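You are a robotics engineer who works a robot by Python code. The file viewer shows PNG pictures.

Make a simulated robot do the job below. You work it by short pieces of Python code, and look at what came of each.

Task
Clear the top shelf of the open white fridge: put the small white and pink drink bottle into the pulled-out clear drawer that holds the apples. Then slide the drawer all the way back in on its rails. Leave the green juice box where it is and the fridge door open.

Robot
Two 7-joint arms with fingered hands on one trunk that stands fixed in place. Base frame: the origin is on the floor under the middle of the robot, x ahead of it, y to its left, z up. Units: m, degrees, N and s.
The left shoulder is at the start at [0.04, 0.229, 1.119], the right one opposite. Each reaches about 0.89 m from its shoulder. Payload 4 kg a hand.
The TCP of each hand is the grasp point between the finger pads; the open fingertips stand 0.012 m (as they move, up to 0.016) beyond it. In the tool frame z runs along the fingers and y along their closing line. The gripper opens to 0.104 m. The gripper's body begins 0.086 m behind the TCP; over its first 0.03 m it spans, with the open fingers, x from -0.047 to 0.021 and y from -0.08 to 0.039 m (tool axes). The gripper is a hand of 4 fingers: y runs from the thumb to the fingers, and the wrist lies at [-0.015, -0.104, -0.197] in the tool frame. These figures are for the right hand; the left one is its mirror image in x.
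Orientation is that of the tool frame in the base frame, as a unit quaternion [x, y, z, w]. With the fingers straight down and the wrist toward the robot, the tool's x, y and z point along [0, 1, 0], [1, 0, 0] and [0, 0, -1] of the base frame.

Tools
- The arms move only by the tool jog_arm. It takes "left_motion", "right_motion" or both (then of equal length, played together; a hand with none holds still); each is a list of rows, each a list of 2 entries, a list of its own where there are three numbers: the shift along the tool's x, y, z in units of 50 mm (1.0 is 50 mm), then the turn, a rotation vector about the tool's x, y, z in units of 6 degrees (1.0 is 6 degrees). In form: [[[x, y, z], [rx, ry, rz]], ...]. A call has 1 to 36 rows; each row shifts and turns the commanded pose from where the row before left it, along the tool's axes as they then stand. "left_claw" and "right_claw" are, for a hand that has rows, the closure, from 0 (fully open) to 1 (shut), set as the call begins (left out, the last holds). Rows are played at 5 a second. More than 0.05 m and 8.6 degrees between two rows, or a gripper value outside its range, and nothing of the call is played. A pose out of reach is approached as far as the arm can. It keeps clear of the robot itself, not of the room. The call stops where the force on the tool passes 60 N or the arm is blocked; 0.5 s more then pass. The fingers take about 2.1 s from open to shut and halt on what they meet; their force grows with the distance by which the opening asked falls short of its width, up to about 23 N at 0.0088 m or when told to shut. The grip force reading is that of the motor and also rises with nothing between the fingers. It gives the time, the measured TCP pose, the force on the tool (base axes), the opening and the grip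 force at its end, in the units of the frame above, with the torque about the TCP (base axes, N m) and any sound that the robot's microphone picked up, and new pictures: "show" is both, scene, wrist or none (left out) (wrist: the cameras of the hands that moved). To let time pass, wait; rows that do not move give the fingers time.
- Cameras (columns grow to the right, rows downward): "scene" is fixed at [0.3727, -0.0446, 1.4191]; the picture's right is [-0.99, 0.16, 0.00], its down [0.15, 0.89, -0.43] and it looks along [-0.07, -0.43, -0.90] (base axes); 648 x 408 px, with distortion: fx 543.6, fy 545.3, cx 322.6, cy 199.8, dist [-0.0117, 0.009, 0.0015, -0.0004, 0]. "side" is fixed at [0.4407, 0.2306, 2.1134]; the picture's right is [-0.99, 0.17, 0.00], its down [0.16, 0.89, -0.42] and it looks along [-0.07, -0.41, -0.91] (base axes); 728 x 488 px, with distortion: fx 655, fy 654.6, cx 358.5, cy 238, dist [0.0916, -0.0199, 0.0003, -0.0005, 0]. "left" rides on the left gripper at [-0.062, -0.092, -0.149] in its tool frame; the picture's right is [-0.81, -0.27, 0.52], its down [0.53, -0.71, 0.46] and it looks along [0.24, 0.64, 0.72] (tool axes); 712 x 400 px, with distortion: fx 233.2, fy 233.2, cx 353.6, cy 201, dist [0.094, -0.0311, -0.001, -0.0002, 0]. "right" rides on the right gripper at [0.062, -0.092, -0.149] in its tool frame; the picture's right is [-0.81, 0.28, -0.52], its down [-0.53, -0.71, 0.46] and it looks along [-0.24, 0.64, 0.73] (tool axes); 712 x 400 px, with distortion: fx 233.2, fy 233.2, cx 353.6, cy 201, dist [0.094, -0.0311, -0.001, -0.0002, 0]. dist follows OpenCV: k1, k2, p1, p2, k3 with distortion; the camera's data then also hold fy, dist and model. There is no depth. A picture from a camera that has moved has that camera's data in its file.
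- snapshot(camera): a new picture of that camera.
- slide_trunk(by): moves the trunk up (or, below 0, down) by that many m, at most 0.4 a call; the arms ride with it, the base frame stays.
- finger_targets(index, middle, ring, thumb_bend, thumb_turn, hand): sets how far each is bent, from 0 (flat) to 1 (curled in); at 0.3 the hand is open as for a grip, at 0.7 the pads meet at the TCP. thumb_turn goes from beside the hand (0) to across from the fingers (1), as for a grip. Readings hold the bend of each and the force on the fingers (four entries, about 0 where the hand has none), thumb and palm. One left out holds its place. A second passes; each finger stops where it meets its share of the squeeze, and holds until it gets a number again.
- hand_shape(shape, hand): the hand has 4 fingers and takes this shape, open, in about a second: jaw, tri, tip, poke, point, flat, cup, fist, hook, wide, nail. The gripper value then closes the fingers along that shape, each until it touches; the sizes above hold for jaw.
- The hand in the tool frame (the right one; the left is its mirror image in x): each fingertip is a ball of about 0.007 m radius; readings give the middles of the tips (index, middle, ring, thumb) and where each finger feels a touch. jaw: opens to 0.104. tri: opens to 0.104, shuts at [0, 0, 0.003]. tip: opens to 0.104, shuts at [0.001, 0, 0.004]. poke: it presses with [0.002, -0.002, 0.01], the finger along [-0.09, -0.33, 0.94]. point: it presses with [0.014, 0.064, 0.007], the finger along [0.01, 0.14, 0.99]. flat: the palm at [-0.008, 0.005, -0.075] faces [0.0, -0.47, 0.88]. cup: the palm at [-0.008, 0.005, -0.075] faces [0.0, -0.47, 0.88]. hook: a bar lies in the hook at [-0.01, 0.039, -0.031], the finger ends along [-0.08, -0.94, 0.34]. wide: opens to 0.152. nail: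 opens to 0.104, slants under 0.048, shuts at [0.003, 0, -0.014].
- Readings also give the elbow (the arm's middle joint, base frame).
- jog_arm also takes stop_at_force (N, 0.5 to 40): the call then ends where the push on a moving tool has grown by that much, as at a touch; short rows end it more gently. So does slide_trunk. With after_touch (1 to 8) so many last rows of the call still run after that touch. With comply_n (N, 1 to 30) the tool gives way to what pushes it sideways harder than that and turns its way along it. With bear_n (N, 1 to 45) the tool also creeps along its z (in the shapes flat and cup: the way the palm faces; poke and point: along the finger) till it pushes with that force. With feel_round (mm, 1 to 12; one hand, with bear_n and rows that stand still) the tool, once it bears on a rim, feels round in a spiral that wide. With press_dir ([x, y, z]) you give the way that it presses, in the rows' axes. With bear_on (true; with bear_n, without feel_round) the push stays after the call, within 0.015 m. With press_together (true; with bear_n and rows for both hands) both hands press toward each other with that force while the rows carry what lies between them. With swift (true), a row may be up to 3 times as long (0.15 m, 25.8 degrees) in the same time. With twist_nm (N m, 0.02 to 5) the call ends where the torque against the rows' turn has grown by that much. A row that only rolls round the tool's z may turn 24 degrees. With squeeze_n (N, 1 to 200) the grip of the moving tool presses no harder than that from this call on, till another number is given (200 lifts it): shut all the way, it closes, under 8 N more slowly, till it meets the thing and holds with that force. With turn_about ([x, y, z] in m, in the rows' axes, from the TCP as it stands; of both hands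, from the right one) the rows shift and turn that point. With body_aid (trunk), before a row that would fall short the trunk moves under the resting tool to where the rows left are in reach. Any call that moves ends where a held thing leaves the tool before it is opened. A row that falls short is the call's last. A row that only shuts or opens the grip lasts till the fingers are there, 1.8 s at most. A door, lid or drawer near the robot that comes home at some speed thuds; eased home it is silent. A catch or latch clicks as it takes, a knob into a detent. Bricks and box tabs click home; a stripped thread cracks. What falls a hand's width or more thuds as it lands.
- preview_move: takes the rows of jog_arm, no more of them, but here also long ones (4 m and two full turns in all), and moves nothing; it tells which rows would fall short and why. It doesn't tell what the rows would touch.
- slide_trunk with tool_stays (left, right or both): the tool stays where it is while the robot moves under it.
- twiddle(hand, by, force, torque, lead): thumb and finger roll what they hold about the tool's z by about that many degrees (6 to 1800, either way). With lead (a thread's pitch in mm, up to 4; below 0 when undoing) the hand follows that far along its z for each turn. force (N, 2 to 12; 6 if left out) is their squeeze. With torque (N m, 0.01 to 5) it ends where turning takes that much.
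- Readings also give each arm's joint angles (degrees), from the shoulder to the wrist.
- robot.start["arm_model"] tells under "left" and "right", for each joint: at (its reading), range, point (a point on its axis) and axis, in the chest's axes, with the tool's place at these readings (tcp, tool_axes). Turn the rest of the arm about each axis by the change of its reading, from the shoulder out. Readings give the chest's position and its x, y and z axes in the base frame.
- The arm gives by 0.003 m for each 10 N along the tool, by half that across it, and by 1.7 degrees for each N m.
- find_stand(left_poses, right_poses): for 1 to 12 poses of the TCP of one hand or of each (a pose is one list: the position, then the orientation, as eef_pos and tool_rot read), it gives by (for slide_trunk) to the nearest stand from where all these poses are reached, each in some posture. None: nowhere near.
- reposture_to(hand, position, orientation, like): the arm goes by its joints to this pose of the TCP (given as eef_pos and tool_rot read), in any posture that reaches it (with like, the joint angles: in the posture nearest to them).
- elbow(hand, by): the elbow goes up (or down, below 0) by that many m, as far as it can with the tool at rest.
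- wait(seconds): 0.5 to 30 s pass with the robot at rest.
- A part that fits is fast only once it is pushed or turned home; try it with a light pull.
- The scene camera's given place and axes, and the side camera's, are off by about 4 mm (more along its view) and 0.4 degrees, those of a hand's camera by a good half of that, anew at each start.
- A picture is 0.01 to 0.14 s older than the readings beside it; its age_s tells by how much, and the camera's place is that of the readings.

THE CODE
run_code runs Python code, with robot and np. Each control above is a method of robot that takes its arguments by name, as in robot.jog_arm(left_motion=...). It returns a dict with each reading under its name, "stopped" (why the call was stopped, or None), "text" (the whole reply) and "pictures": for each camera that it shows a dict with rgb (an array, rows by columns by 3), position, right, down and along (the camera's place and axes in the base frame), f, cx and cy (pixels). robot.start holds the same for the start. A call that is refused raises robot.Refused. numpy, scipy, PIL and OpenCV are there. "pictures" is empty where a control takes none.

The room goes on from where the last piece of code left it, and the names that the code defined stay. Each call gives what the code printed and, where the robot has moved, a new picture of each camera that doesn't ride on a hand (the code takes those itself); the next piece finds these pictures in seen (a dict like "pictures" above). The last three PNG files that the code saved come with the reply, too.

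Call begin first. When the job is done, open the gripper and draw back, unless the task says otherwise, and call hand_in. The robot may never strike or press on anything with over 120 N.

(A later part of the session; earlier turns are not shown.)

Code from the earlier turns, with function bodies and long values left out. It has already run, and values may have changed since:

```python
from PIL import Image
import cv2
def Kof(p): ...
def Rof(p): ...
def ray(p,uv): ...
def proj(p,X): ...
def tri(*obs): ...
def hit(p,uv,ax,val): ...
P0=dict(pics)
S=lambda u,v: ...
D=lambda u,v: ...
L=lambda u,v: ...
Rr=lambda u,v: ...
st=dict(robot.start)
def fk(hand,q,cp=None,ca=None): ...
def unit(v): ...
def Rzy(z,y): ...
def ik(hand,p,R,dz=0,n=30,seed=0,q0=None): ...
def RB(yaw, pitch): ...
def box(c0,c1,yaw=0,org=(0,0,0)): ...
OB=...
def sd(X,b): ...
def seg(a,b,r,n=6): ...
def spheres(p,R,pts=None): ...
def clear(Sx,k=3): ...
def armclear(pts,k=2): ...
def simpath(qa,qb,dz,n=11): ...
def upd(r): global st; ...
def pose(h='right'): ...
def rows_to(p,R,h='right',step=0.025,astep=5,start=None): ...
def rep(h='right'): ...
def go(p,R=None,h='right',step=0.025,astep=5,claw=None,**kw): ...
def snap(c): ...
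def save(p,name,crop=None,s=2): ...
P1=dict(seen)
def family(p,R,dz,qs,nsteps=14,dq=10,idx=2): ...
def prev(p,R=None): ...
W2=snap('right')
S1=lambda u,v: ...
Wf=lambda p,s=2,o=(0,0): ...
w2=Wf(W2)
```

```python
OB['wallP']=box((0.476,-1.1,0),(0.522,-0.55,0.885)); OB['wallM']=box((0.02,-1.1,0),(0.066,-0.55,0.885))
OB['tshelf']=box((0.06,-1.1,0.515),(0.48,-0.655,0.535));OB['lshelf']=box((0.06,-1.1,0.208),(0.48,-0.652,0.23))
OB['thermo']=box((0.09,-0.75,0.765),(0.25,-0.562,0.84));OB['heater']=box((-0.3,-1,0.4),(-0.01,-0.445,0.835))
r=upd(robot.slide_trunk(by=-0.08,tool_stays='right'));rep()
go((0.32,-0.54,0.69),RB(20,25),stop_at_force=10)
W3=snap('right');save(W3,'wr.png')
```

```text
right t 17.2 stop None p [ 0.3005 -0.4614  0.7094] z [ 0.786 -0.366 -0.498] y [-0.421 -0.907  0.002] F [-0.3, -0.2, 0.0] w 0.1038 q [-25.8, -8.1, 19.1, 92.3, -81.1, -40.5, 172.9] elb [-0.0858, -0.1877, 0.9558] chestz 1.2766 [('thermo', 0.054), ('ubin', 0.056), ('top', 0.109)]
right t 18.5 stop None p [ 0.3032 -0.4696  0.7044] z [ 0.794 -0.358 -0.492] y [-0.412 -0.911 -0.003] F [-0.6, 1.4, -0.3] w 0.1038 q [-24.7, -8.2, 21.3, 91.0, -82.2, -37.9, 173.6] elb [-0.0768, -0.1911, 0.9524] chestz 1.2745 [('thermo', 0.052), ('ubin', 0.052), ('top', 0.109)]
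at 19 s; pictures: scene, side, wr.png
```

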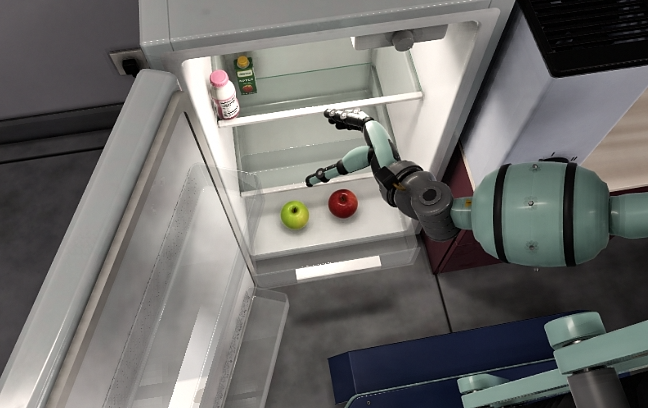

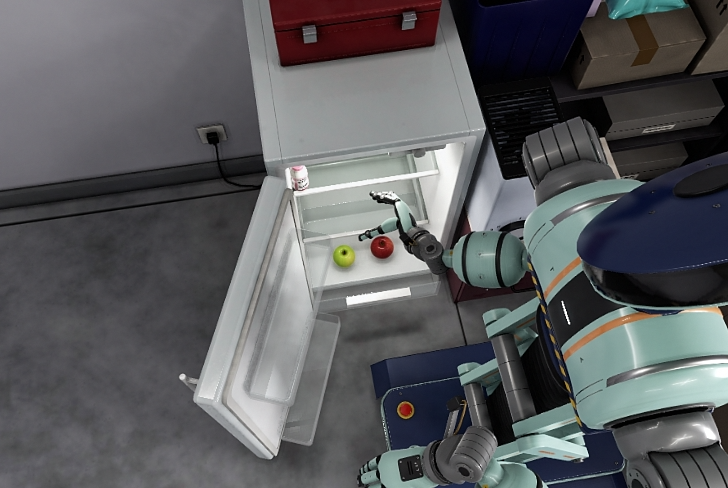

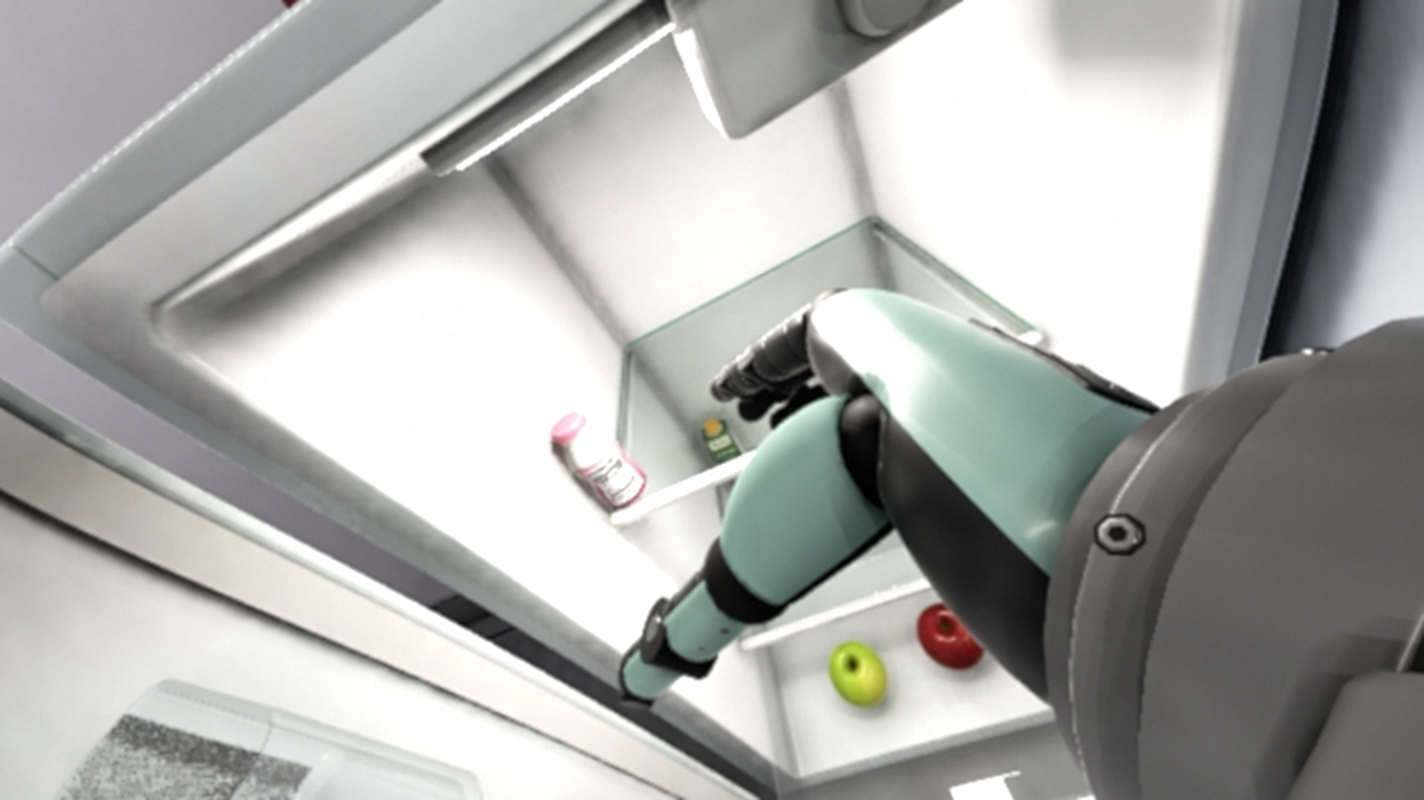

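```python
print(r['text']);print('-----');print(st['text']);print('-----')
prev((0.32,-0.54,0.69),RB(20,25))
prev((0.32,-0.54,0.69),RB(20,45))
prev((0.31,-0.47,0.76),RB(20,25))
```

```text
t: 17.2
left_eef_pos: [0.3582, 0.1212, 0.8845]
left_tool_rot: [0.707, 0.708, -0.002, 0.0]
left_force: [-1.2, 0.3, 0.3]
left_torque: [0.02, -0.01, 0.01]
left_gripper_width: 0.1036
left_grip_force: 0.0
left_shape: jaw
left_bend: [0.3, 0.3, 0.3, 0.3, 0.97]
left_finger forces: [0.0, 0.0, 0.0, 0.0, 0.0, 0.1]
left_fingertips: [[-0.0058, 0.0579, 0.0026], [0.0109, 0.0595, 0.0041], [0.0276, 0.0593, 0.0005], [0.0, -0.059, 0.0021]]
left_joint angles: [3.2, 30.1, -43.8, 138.7, -5.3, -94.4, 50.9]
left_elbow: [0.0762, 0.3851, 0.9703]
right_eef_pos: [0.3005, -0.4614, 0.7094]
right_tool_rot: [0.845, -0.186, 0.489, 0.109]
right_force: [-0.3, -0.2, 0.0]
right_torque: [-0.01, 0.02, 0.0]
right_gripper_width: 0.1038
right_grip_force: 0.2
right_shape: jaw
right_bend: [0.3, 0.3, 0.3, 0.3, 0.97]
right_finger forces: [0.0, 0.0, 0.1, 0.1, 0.0, 0.1]
right_fingertips: [[0.0059, 0.0579, 0.0033], [-0.0108, 0.0589, 0.0038], [-0.0271, 0.0592, 0.0004], [0.0004, -0.0591, 0.0025]]
right_joint angles: [-25.8, -8.1, 19.1, 92.3, -81.1, -40.5, 172.9]
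right_elbow: [-0.0858, -0.1877, 0.9558]
right hand out of reach, approached as far as the arm can: row 1
trunk travel left (down, up): [-0.48, 0.027]
chest position: [0.0173, 0.0001, 1.2766]
chest axes: [[0.9999, 0.0, -0.0129], [0.0, 1.0, -0.0001], [0.0129, 0.0001, 0.9999]]
-----
t: 18.5
left_eef_pos: [0.3583, 0.1213, 0.8842]
left_tool_rot: [0.707, 0.708, -0.002, -0.001]
left_force: [-0.8, 1.1, 0.4]
left_torque: [-0.04, -0.04, -0.01]
left_gripper_width: 0.1036
left_grip_force: 0.1
left_shape: jaw
left_bend: [0.3, 0.3, 0.3, 0.3, 0.97]
left_finger forces: [0.0, 0.0, 0.1, 0.0, 0.1, 0.1]
left_fingertips: [[-0.0058, 0.0579, 0.0026], [0.0109, 0.0595, 0.0041], [0.0276, 0.0593, 0.0005], [0.0, -0.059, 0.0021]]
left_joint angles: [3.3, 30.1, -43.7, 138.9, -5.2, -94.7, 50.9]
left_elbow: [0.0794, 0.3842, 0.9716]
right_eef_pos: [0.3032, -0.4696, 0.7044]
right_tool_rot: [0.844, -0.183, 0.493, 0.105]
right_force: [-0.6, 1.4, -0.3]
right_torque: [0.02, 0.01, 0.0]
right_gripper_width: 0.1038
right_grip_force: 0.1
right_shape: jaw
right_bend: [0.3, 0.3, 0.3, 0.3, 0.97]
right_finger forces: [0.0, 0.0, 0.0, 0.1, 0.0, 0.0]
right_fingertips: [[0.0059, 0.0579, 0.0033], [-0.0108, 0.0589, 0.0038], [-0.0271, 0.0592, 0.0004], [0.0004, -0.0591, 0.0025]]
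right_joint angles: [-24.7, -8.2, 21.3, 91.0, -82.2, -37.9, 173.6]
right_elbow: [-0.0768, -0.1911, 0.9524]
right hand out of reach, approached as far as the arm can: row 1 (row 1: joint 7 at its end (1 is at the shoulder); short by 0.011 m and 1.0 degrees)
right joints allow a turn about the tool's z of: [0.0, 0.0]
trunk travel left (down, up): [-0.48, 0.027]
chest position: [0.0158, -0.0011, 1.2745]
chest axes: [[0.9999, 0.0, -0.0131], [0.0, 1.0, -0.0001], [0.0131, 0.0001, 0.9999]]
-----
right hand would fall short: row 1, 2 (row 1: joint 7 at its end (1 is at the shoulder); short by 0.037 m and 3.0 degrees; another posture of the arm reaches the last pose; with body_aid the robot looks for a place from which the rows are in reach)
right fingertips at the last pose, as now bent (base frame): [[0.305, -0.597, 0.696], [0.299, -0.595, 0.681], [0.289, -0.592, 0.667], [0.342, -0.485, 0.691]]
every row is in reach
right fingertips at the last pose, as now bent (base frame): [[0.306, -0.597, 0.694], [0.295, -0.594, 0.682], [0.281, -0.589, 0.672], [0.341, -0.485, 0.691]]
every row is in reach
right fingertips at the last pose, as now bent (base frame): [[0.295, -0.526, 0.766], [0.289, -0.525, 0.751], [0.279, -0.522, 0.737], [0.332, -0.415, 0.761]]
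at 19 s; pictures: scene, side
```

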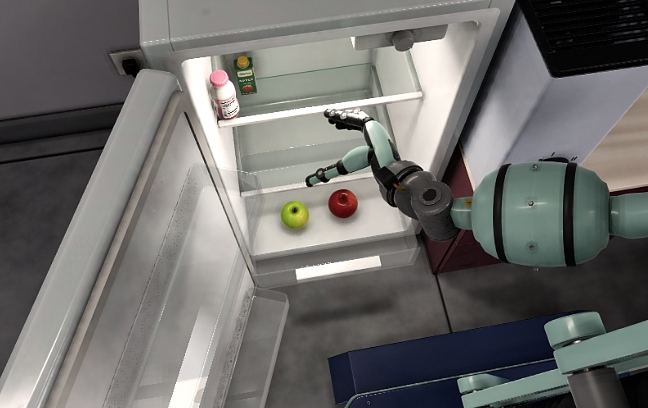

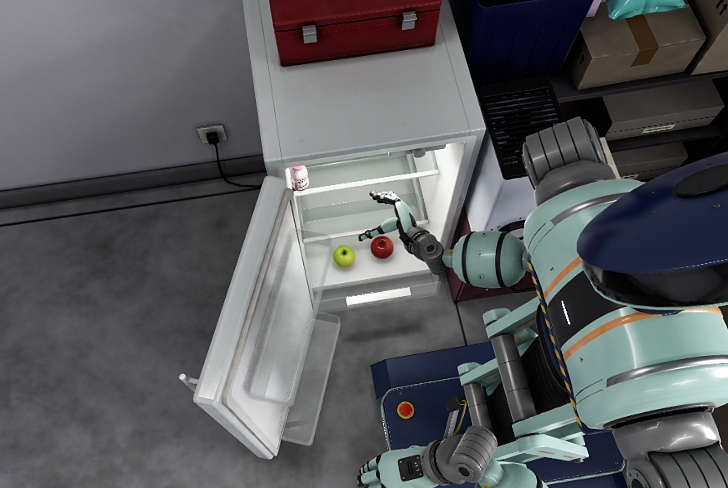

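```python
def short(r):
    for l in r['text'].split('\n'):
        if not (l.startswith(('left_','right_','chest','t:','trunk travel'))): print('  >>',l)
print(clear(spheres(np.array([0.32,-0.52,0.68]),RB(20,45))))
short(go((0.32,-0.52,0.68),RB(20,45),step=0.015,astep=4))
r=upd(robot.slide_trunk(by=-0.08,tool_stays='right'));rep();short(r)
```

```text
[('thermo', 0.03), ('ubin', 0.05), ('top', 0.088)]
right t 20.1 stop None p [ 0.319  -0.5203  0.6815] z [ 0.666 -0.246 -0.704] y [-0.341 -0.94   0.005] F [0.7, 0.4, 0.2] w 0.1038 q [-22.4, 4.7, 18.6, 89.8, -49.6, -43.4, 143.2] elb [-0.063, -0.2683, 0.9486] chestz 1.2747 [('thermo', 0.029), ('ubin', 0.051), ('top', 0.087)]
  >> right joints allow a turn about the tool's z of: [210.0, -250.0]
right t 22.0 stop None p [ 0.3185 -0.5193  0.6818] z [ 0.666 -0.246 -0.704] y [-0.341 -0.94   0.005] F [-0.4, 0.0, 0.5] w 0.1038 q [-27.6, 6.4, 18.9, 107.9, -38.4, -53.9, 131.2] elb [-0.0927, -0.2765, 0.8779] chestz 1.1942 [('thermo', 0.029), ('ubin', 0.051), ('heater', 0.077)]
at 22 s; pictures: scene, side
```

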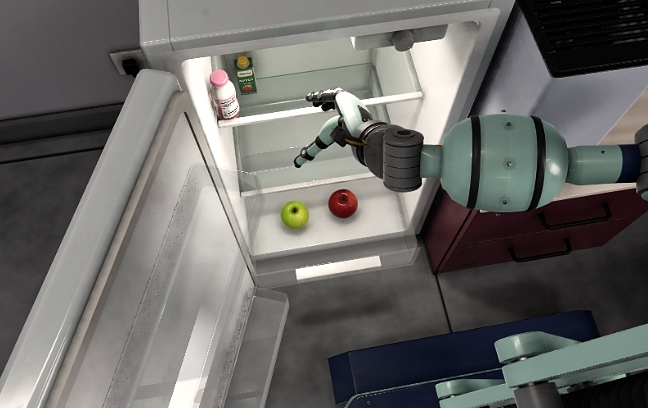

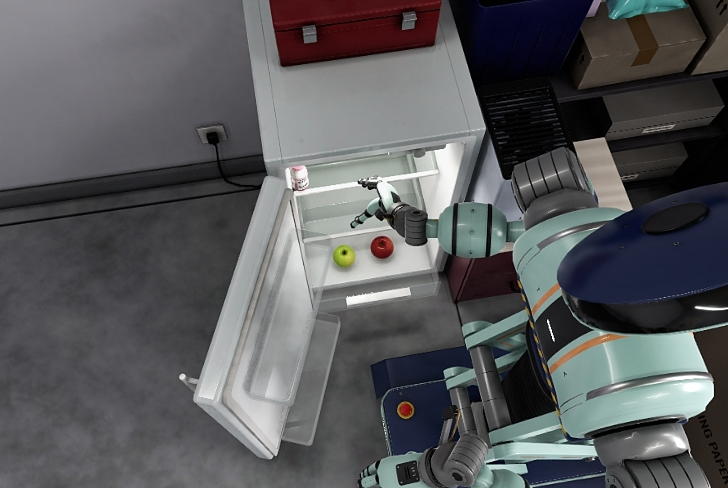

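```python
short(go((0.34,-0.56,0.63),RB(20,42),step=0.015,astep=4))
r=upd(robot.elbow(hand='right',by=-0.1));rep();short(r)
r=upd(robot.slide_trunk(by=-0.08,tool_stays='right'));rep();short(r)
r=upd(robot.elbow(hand='right',by=-0.1));rep();short(r)
W4=snap('right');save(W4,'wr.png')
```

```text
right t 23.5 stop None p [ 0.3419 -0.56    0.6294] z [ 0.697 -0.251 -0.672] y [-0.339 -0.941  0.001] F [-0.2, -0.1, 0.3] w 0.1038 q [-22.0, 13.2, 16.4, 90.3, -42.8, -46.0, 145.1] elb [-0.0602, -0.3142, 0.8725] chestz 1.1937 [('heater', 0.048), ('thermo', 0.06), ('ubin', 0.061)]
  >> right joints allow a turn about the tool's z of: [210.0, -210.0]
right t 24.5 stop None p [ 0.3417 -0.5596  0.6291] z [ 0.695 -0.252 -0.673] y [-0.34 -0.94  0.  ] F [0.2, -0.5, 0.6] w 0.1038 q [-17.1, 1.6, 29.4, 90.3, -43.9, -36.5, 130.0] elb [-0.0362, -0.2555, 0.8578] chestz 1.1942 [('thermo', 0.061), ('ubin', 0.061), ('tshelf', 0.078)]
  >> right hand out of reach, approached as far as the arm can: row 1
right t 26.3 stop None p [ 0.3404 -0.5606  0.6302] z [ 0.695 -0.252 -0.673] y [-0.34 -0.94  0.  ] F [1.2, -0.7, -0.5] w 0.1038 q [-21.5, 3.7, 28.5, 107.1, -32.2, -48.7, 119.4] elb [-0.0613, -0.268, 0.7842] chestz 1.1157 [('thermo', 0.059), ('ubin', 0.063), ('heater', 0.078)]
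right t 26.9 stop None p [ 0.3407 -0.5603  0.6284] z [ 0.695 -0.252 -0.673] y [-0.34 -0.94  0.  ] F [-0.2, 0.0, 0.4] w 0.1038 q [-19.1, -0.5, 32.5, 107.3, -31.3, -46.0, 113.0] elb [-0.0495, -0.24, 0.7775] chestz 1.1129 [('thermo', 0.061), ('ubin', 0.062), ('tshelf', 0.077)]
  >> right hand out of reach, approached as far as the arm can: row 1
at 27 s; pictures: scene, side, wr.png
```

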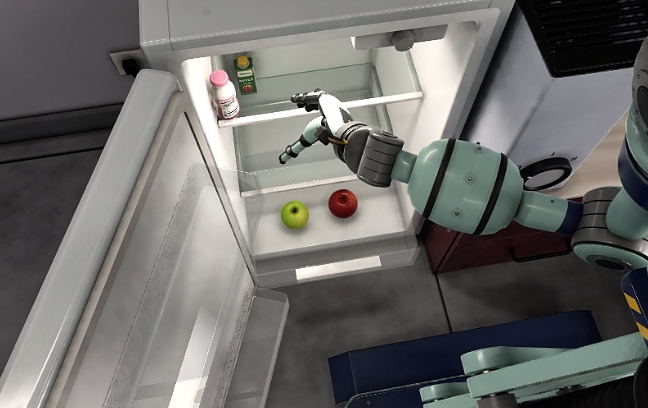

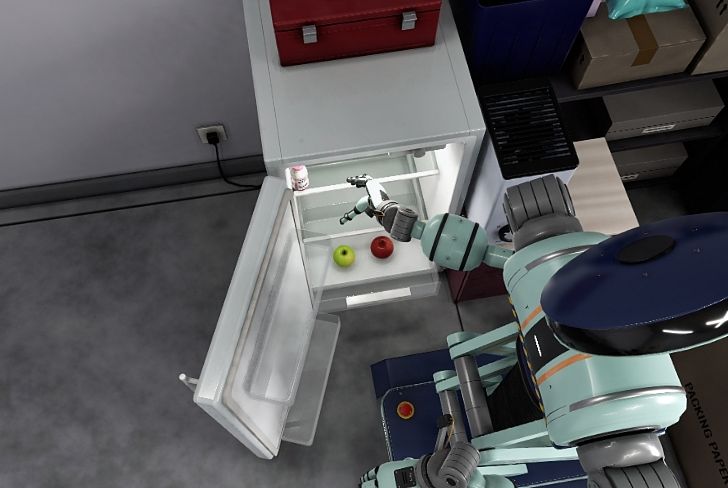

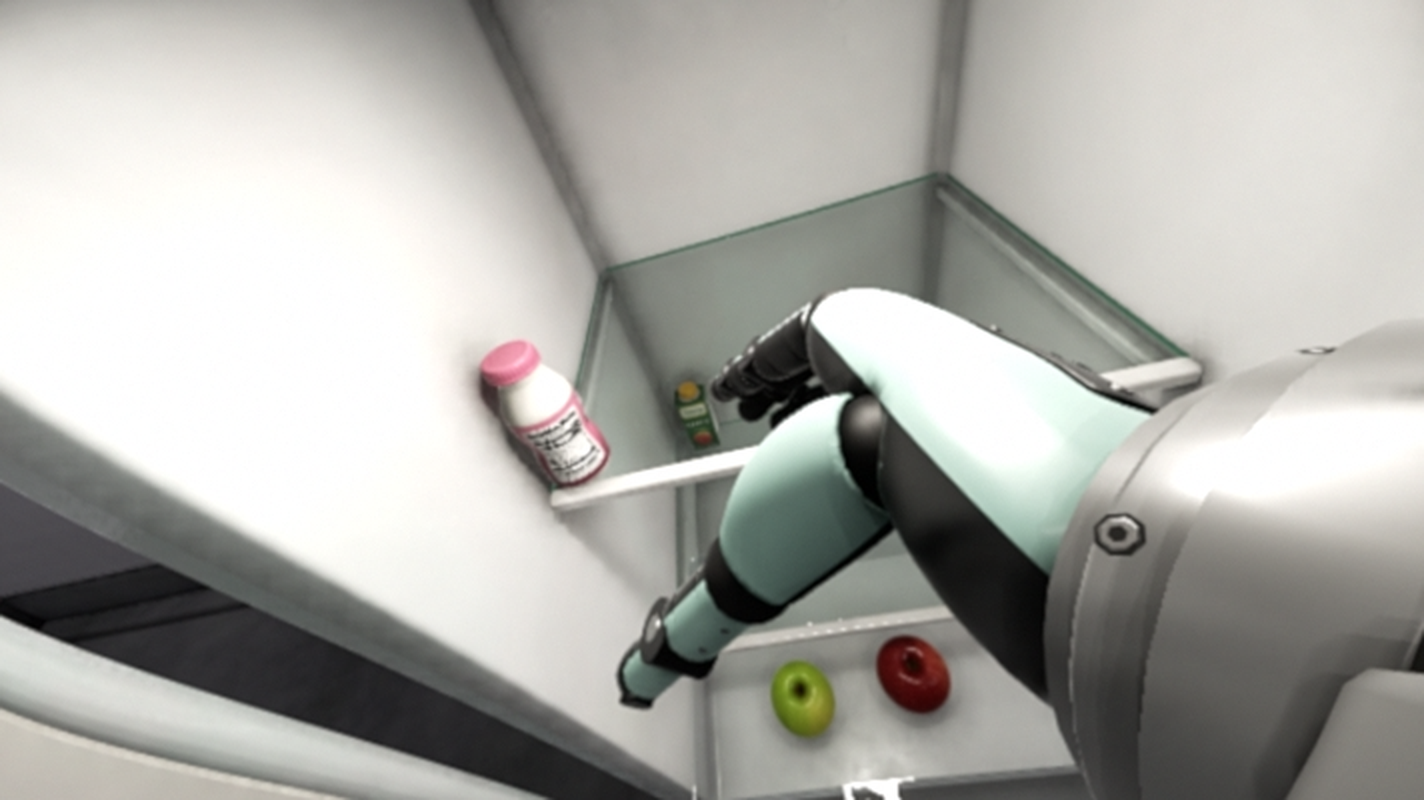

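```python
r=upd(robot.slide_trunk(by=-0.06,tool_stays='right'));rep();short(r)
short(go((0.36,-0.61,0.62),RB(16,30),step=0.012,astep=3))
r=upd(robot.elbow(hand='right',by=-0.1));rep();short(r)
W5=snap('right')
short(go((0.365,-0.66,0.605),RB(10,20),step=0.012,astep=3))
r=upd(robot.elbow(hand='right',by=-0.1));rep();short(r)
W6=snap('right');save(W5,'wr5.png');save(W6,'wr.png')
```

```text
right t 28.5 stop None p [ 0.3403 -0.5604  0.6286] z [ 0.695 -0.252 -0.673] y [-0.34 -0.94  0.  ] F [-0.2, -0.6, 0.5] w 0.1038 q [-19.9, 0.9, 32.9, 117.3, -25.9, -54.9, 107.1] elb [-0.0525, -0.251, 0.7285] chestz 1.0582 [('thermo', 0.06), ('ubin', 0.063), ('tshelf', 0.077)]
right t 29.8 stop None p [ 0.362  -0.6118  0.6199] z [ 0.833 -0.234 -0.501] y [-0.272 -0.962 -0.004] F [0.6, 0.4, 0.5] w 0.1038 q [-23.0, 10.7, 32.2, 105.1, -27.8, -36.9, 126.2] elb [-0.0682, -0.3106, 0.7366] chestz 1.0556 [('heater', 0.032), ('tshelf', 0.052), ('thermo', 0.054)]
  >> right joints allow a turn about the tool's z of: [160.0, -30.0]
right t 30.7 stop None p [ 0.3623 -0.6107  0.6209] z [ 0.833 -0.234 -0.501] y [-0.272 -0.962 -0.004] F [0.8, -0.2, 0.6] w 0.1038 q [-16.3, 1.7, 41.0, 105.2, -19.8, -32.0, 106.4] elb [-0.0369, -0.2612, 0.7182] chestz 1.0551 [('tshelf', 0.053), ('thermo', 0.055), ('heater', 0.067)]
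  >> right hand out of reach, approached as far as the arm can: row 1
right t 32.1 stop None p [ 0.3634 -0.6589  0.6054] z [ 0.927 -0.167 -0.336] y [-0.177 -0.984 -0.001] F [-0.4, 0.5, 0.0] w 0.1038 q [-16.2, 9.0, 43.5, 88.9, -13.5, -9.7, 110.7] elb [-0.0314, -0.3032, 0.7258] chestz 1.0551 [('heater', 0.024), ('thermo', 0.03), ('tshelf', 0.036)]
  >> right joints allow a turn about the tool's z of: [200.0, -310.0]
right t 33.2 stop None p [ 0.3624 -0.6594  0.6038] z [ 0.927 -0.166 -0.336] y [-0.178 -0.984 -0.004] F [-0.1, 0.6, 0.1] w 0.1038 q [-13.8, 6.5, 47.0, 89.1, 4.5, -9.7, 88.9] elb [-0.0177, -0.2894, 0.7175] chestz 1.0539 [('thermo', 0.03), ('tshelf', 0.034), ('heater', 0.035)]
  >> right hand out of reach, approached as far as the arm can: row 1
at 33 s; pictures: scene, side, wr5.png, wr.png
```

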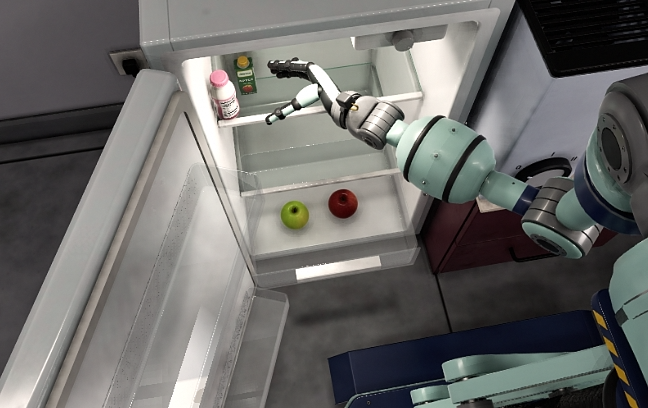

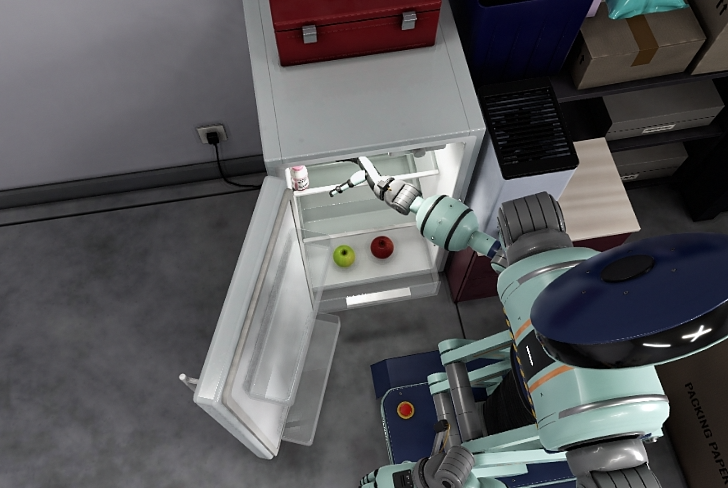

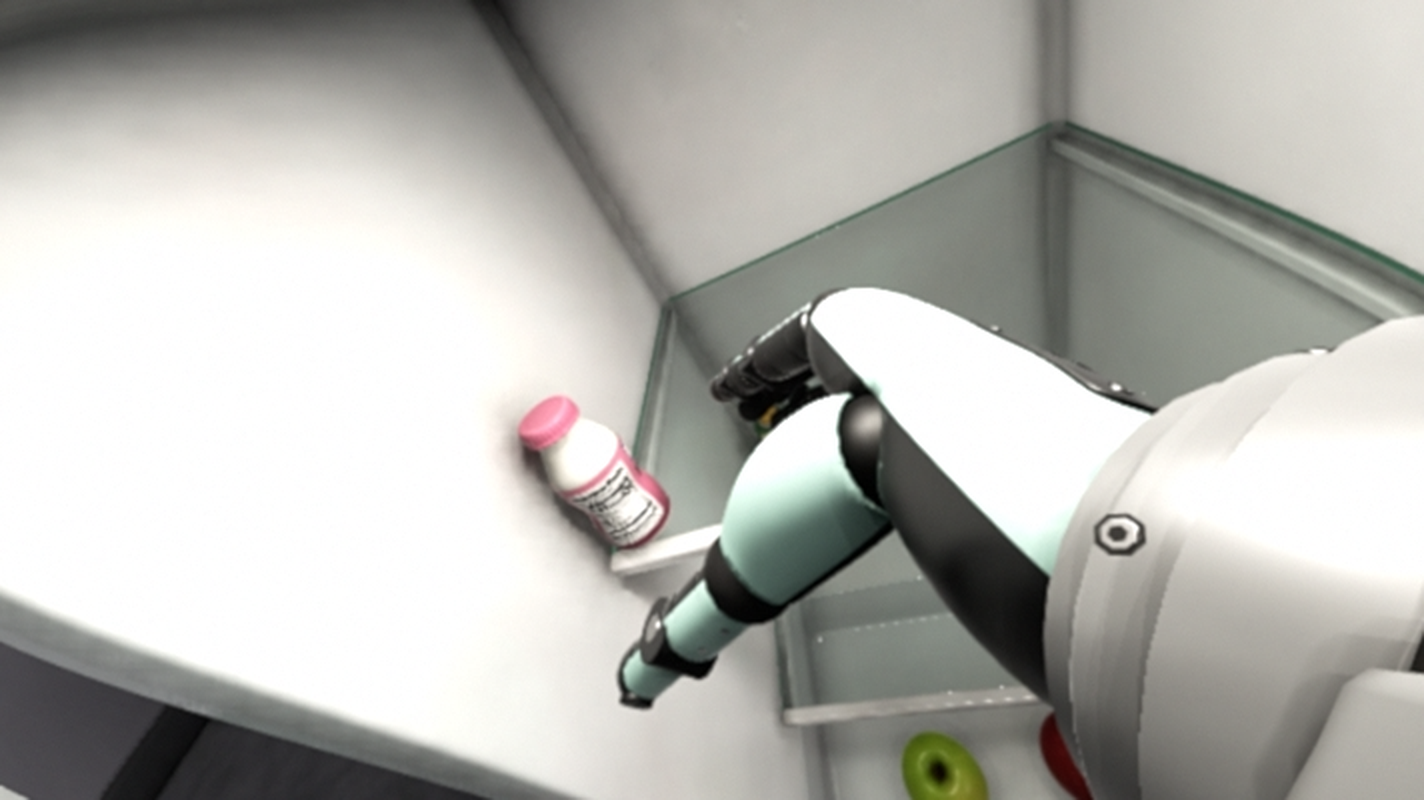

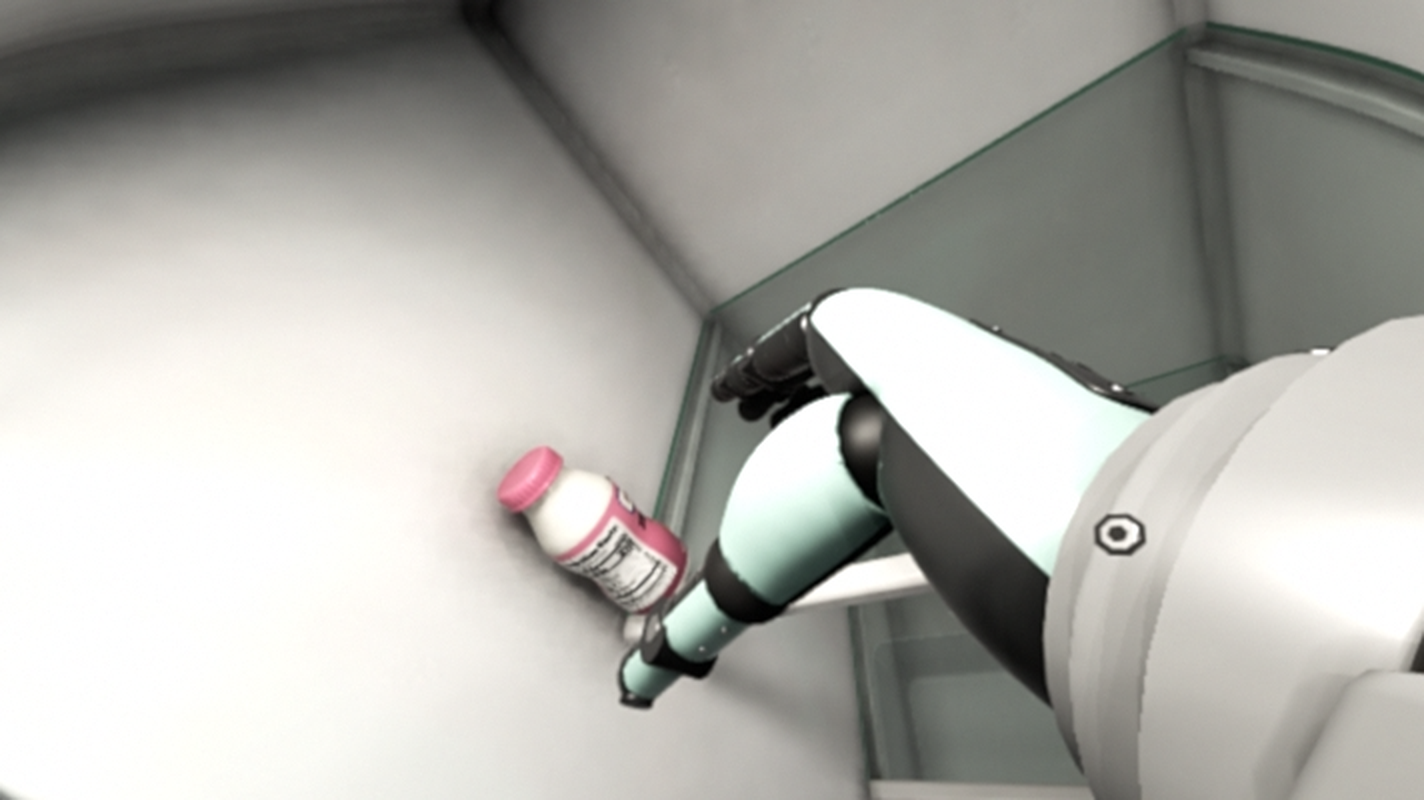

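```python
P2=dict(seen)
ims=[]
offs={'W4':(220,160),'W5':(240,185),'W6':(235,210)}
for n,p in [('W4',W4),('W5',W5),('W6',W6)]:
    o=offs[n];ims.append(np.array(Image.fromarray(p['rgb'][o[1]:o[1]+115,o[0]:o[0]+115]).resize((690,690),Image.BICUBIC)))
ims.append(np.array(Image.fromarray(P2['scene']['rgb'][60:129,195:264]).resize((690,690),Image.BICUBIC)))
Image.fromarray(np.vstack([np.hstack(ims[:2]),np.hstack(ims[2:])])).save('z.png')
```

```text
at 33 s; pictures: z.png
```

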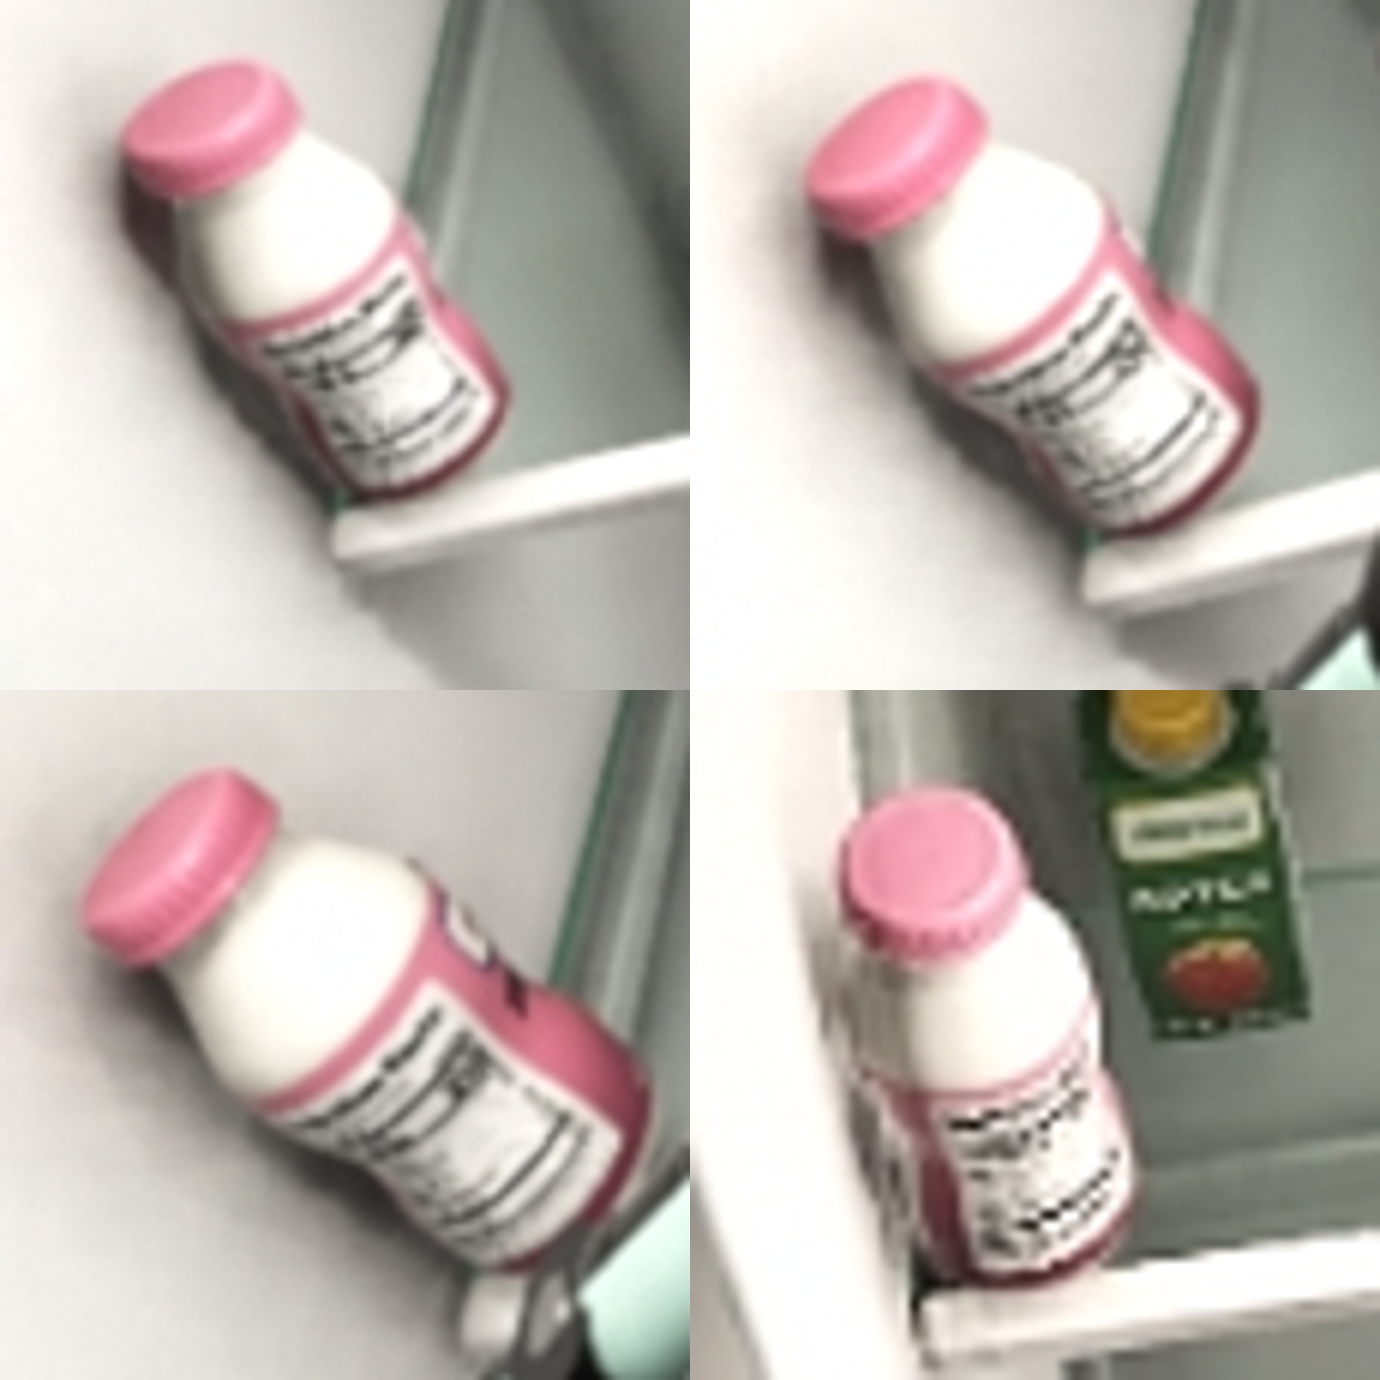

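```python
a=lambda u,v:Wf(W4,6,offs['W4'])(u,v);b=lambda u,v:Wf(W5,6,offs['W5'])(u-690,v);c=lambda u,v:Wf(W6,6,offs['W6'])(u,v-690);d=lambda u,v:Wf(P2['scene'],10,(195,60))(u-690,v-690)
z2=Wf(W2,10,(250,180))
print('cap',*tri(a(198,110),b(880,138),c(155,846),d(927,853),z2(322,312)))
print('cap wrist only',*tri(a(198,110),b(880,138),c(155,846),z2(322,312)))
print('trim',*tri(a(335,535),b(1087,572),c(458,1312),d(922,1315)))
print('trim w',*tri(a(335,535),b(1087,572),c(458,1312),z2(548,775)))
w4,w5,w6=Wf(W4),Wf(W5),Wf(W6)
print('backL',*tri(w4(603,272),w5(668,302),w6(708,315),w2(625,348)))
print('backR',*tri(w4(940,175),w5(1060,122),w6(1195,25),w2(866,220)))
print('tsR',*tri(w4(1200,368),w2(1030,337),S1(1215,322)))
print('green',*tri(w4(803,698),w2(851,669),S1(574,925),Rr(545,1487)))
print('gstem',*tri(w4(800,689),w2(846,659),S1(574,900),w5(938,770)))
print('red',*tri(w4(913,673),w2(942,631),S1(815,868)))
print('lsL',*tri(w5(785,716),w6(870,790),w2(738,640),S1(305,820)))
def overlay(p,pts,o,n,s):
    im=np.array(Image.fromarray(p['rgb'][o[1]:o[1]+n,o[0]:o[0]+n]).resize((n*s,n*s),Image.BICUBIC))
    for u in (proj(p,pts)-o+.5)*s-.5: cv2.circle(im,(int(u[0]),int(u[1])),1,(0,0,255),-1)
    return im
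C=tri(a(198,110),b(880,138),c(155,846),d(927,853),z2(322,312))[0]
th=np.linspace(0,2*np.pi,50)
def rings(C,prof): return np.vstack([np.c_[C[0]+r*np.cos(th),C[1]+r*np.sin(th),np.full(50,C[2]-h)] for h,r in prof])
pts=rings(C,[(0,0.015),(0.04,0.0225),(0.062,0.02),(0.098,0.0225)])
ims=[overlay(W4,pts,offs['W4'],115,6),overlay(W5,pts,offs['W5'],115,6),overlay(W6,pts,offs['W6'],115,6),overlay(P2['scene'],pts,(195,60),69,10)]
Image.fromarray(np.vstack([np.hstack(ims[:2]),np.hstack(ims[2:])])).save('z.png')
```

```text
cap [ 0.4569 -0.6853  0.635 ] [0.0004, 0.0015, 0.0007, 0.0029, 0.0018]
cap wrist only [ 0.4581 -0.6858  0.634 ] [0.0004, 0.0015, 0.0006, 0.0011]
trim [ 0.4761 -0.6591  0.5303] [0.0012, 0.0018, 0.0014, 0.003]
trim w [ 0.4759 -0.6578  0.5304] [0.0003, 0.0018, 0.0009, 0.0012]
backL [ 0.4739 -0.9985  0.5285] [0.0021, 0.0025, 0.0009, 0.0014]
backR [ 0.0744 -0.9927  0.5319] [0.0024, 0.002, 0.0003, 0.0003]
tsR [ 0.064  -0.6628  0.5227] [0.0023, 0.0022, 0.0038]
green [ 0.3508 -0.6234  0.1254] [0.0006, 0.0041, 0.0017, 0.0034]
gstem [ 0.3501 -0.6229  0.1578] [0.0006, 0.0027, 0.0018, 0.0009]
red [ 0.2229 -0.6303  0.1346] [0.001, 0.0031, 0.0023]
lsL [ 0.4738 -0.6588  0.2199] [0.0017, 0.0004, 0.001, 0.0016]
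at 33 s; pictures: z.png
```

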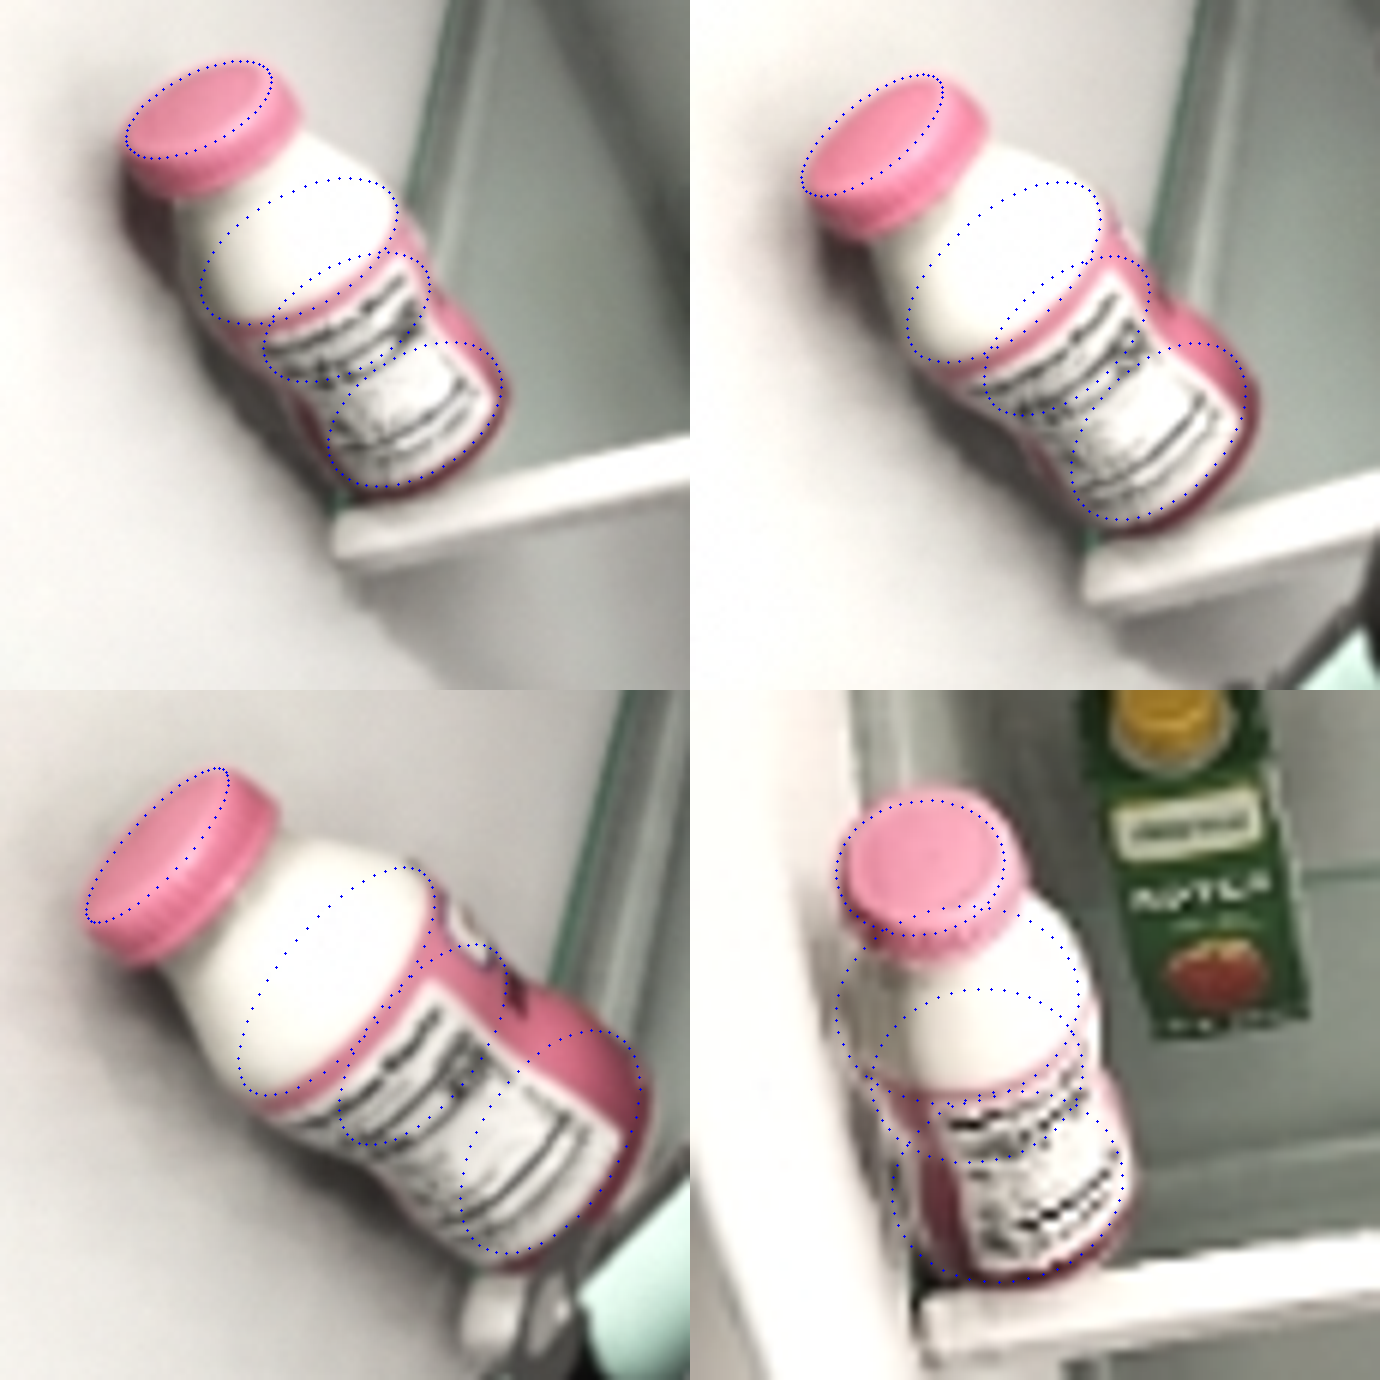

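```python
t=hit(*S1(1030,522),2,0.205);print(t,hit(*S1(1018,612),1,t[1]))
t=hit(*S1(315,628),2,0.205);print(t,hit(*S1(330,718),1,t[1]))
t=hit(*S1(1203,1088),2,0.205);print(t,hit(*S1(1165,1170),1,t[1]))
print('floor front edge',hit(*S1(370,1130),1,-0.55),hit(*S1(1150,1000),1,-0.55))
save(P0['left'],'a.png',(580,150,712,330),7)
save(P0['right'],'b.png',(130,260,400,400),6)
save(W2,'c.png',(360,280,560,400),7)
```

```text
[ 0.0822 -0.779   0.205 ] [ 0.0791 -0.779   0.1117]
[ 0.4596 -0.7768  0.205 ] [ 0.4642 -0.7768  0.1091]
[ 0.0687 -0.4566  0.205 ] [ 0.069  -0.4566  0.086 ]
floor front edge [ 0.4713 -0.55    0.0741] [ 0.0545 -0.55    0.0853]
at 33 s; pictures: a.png, b.png, c.png
```

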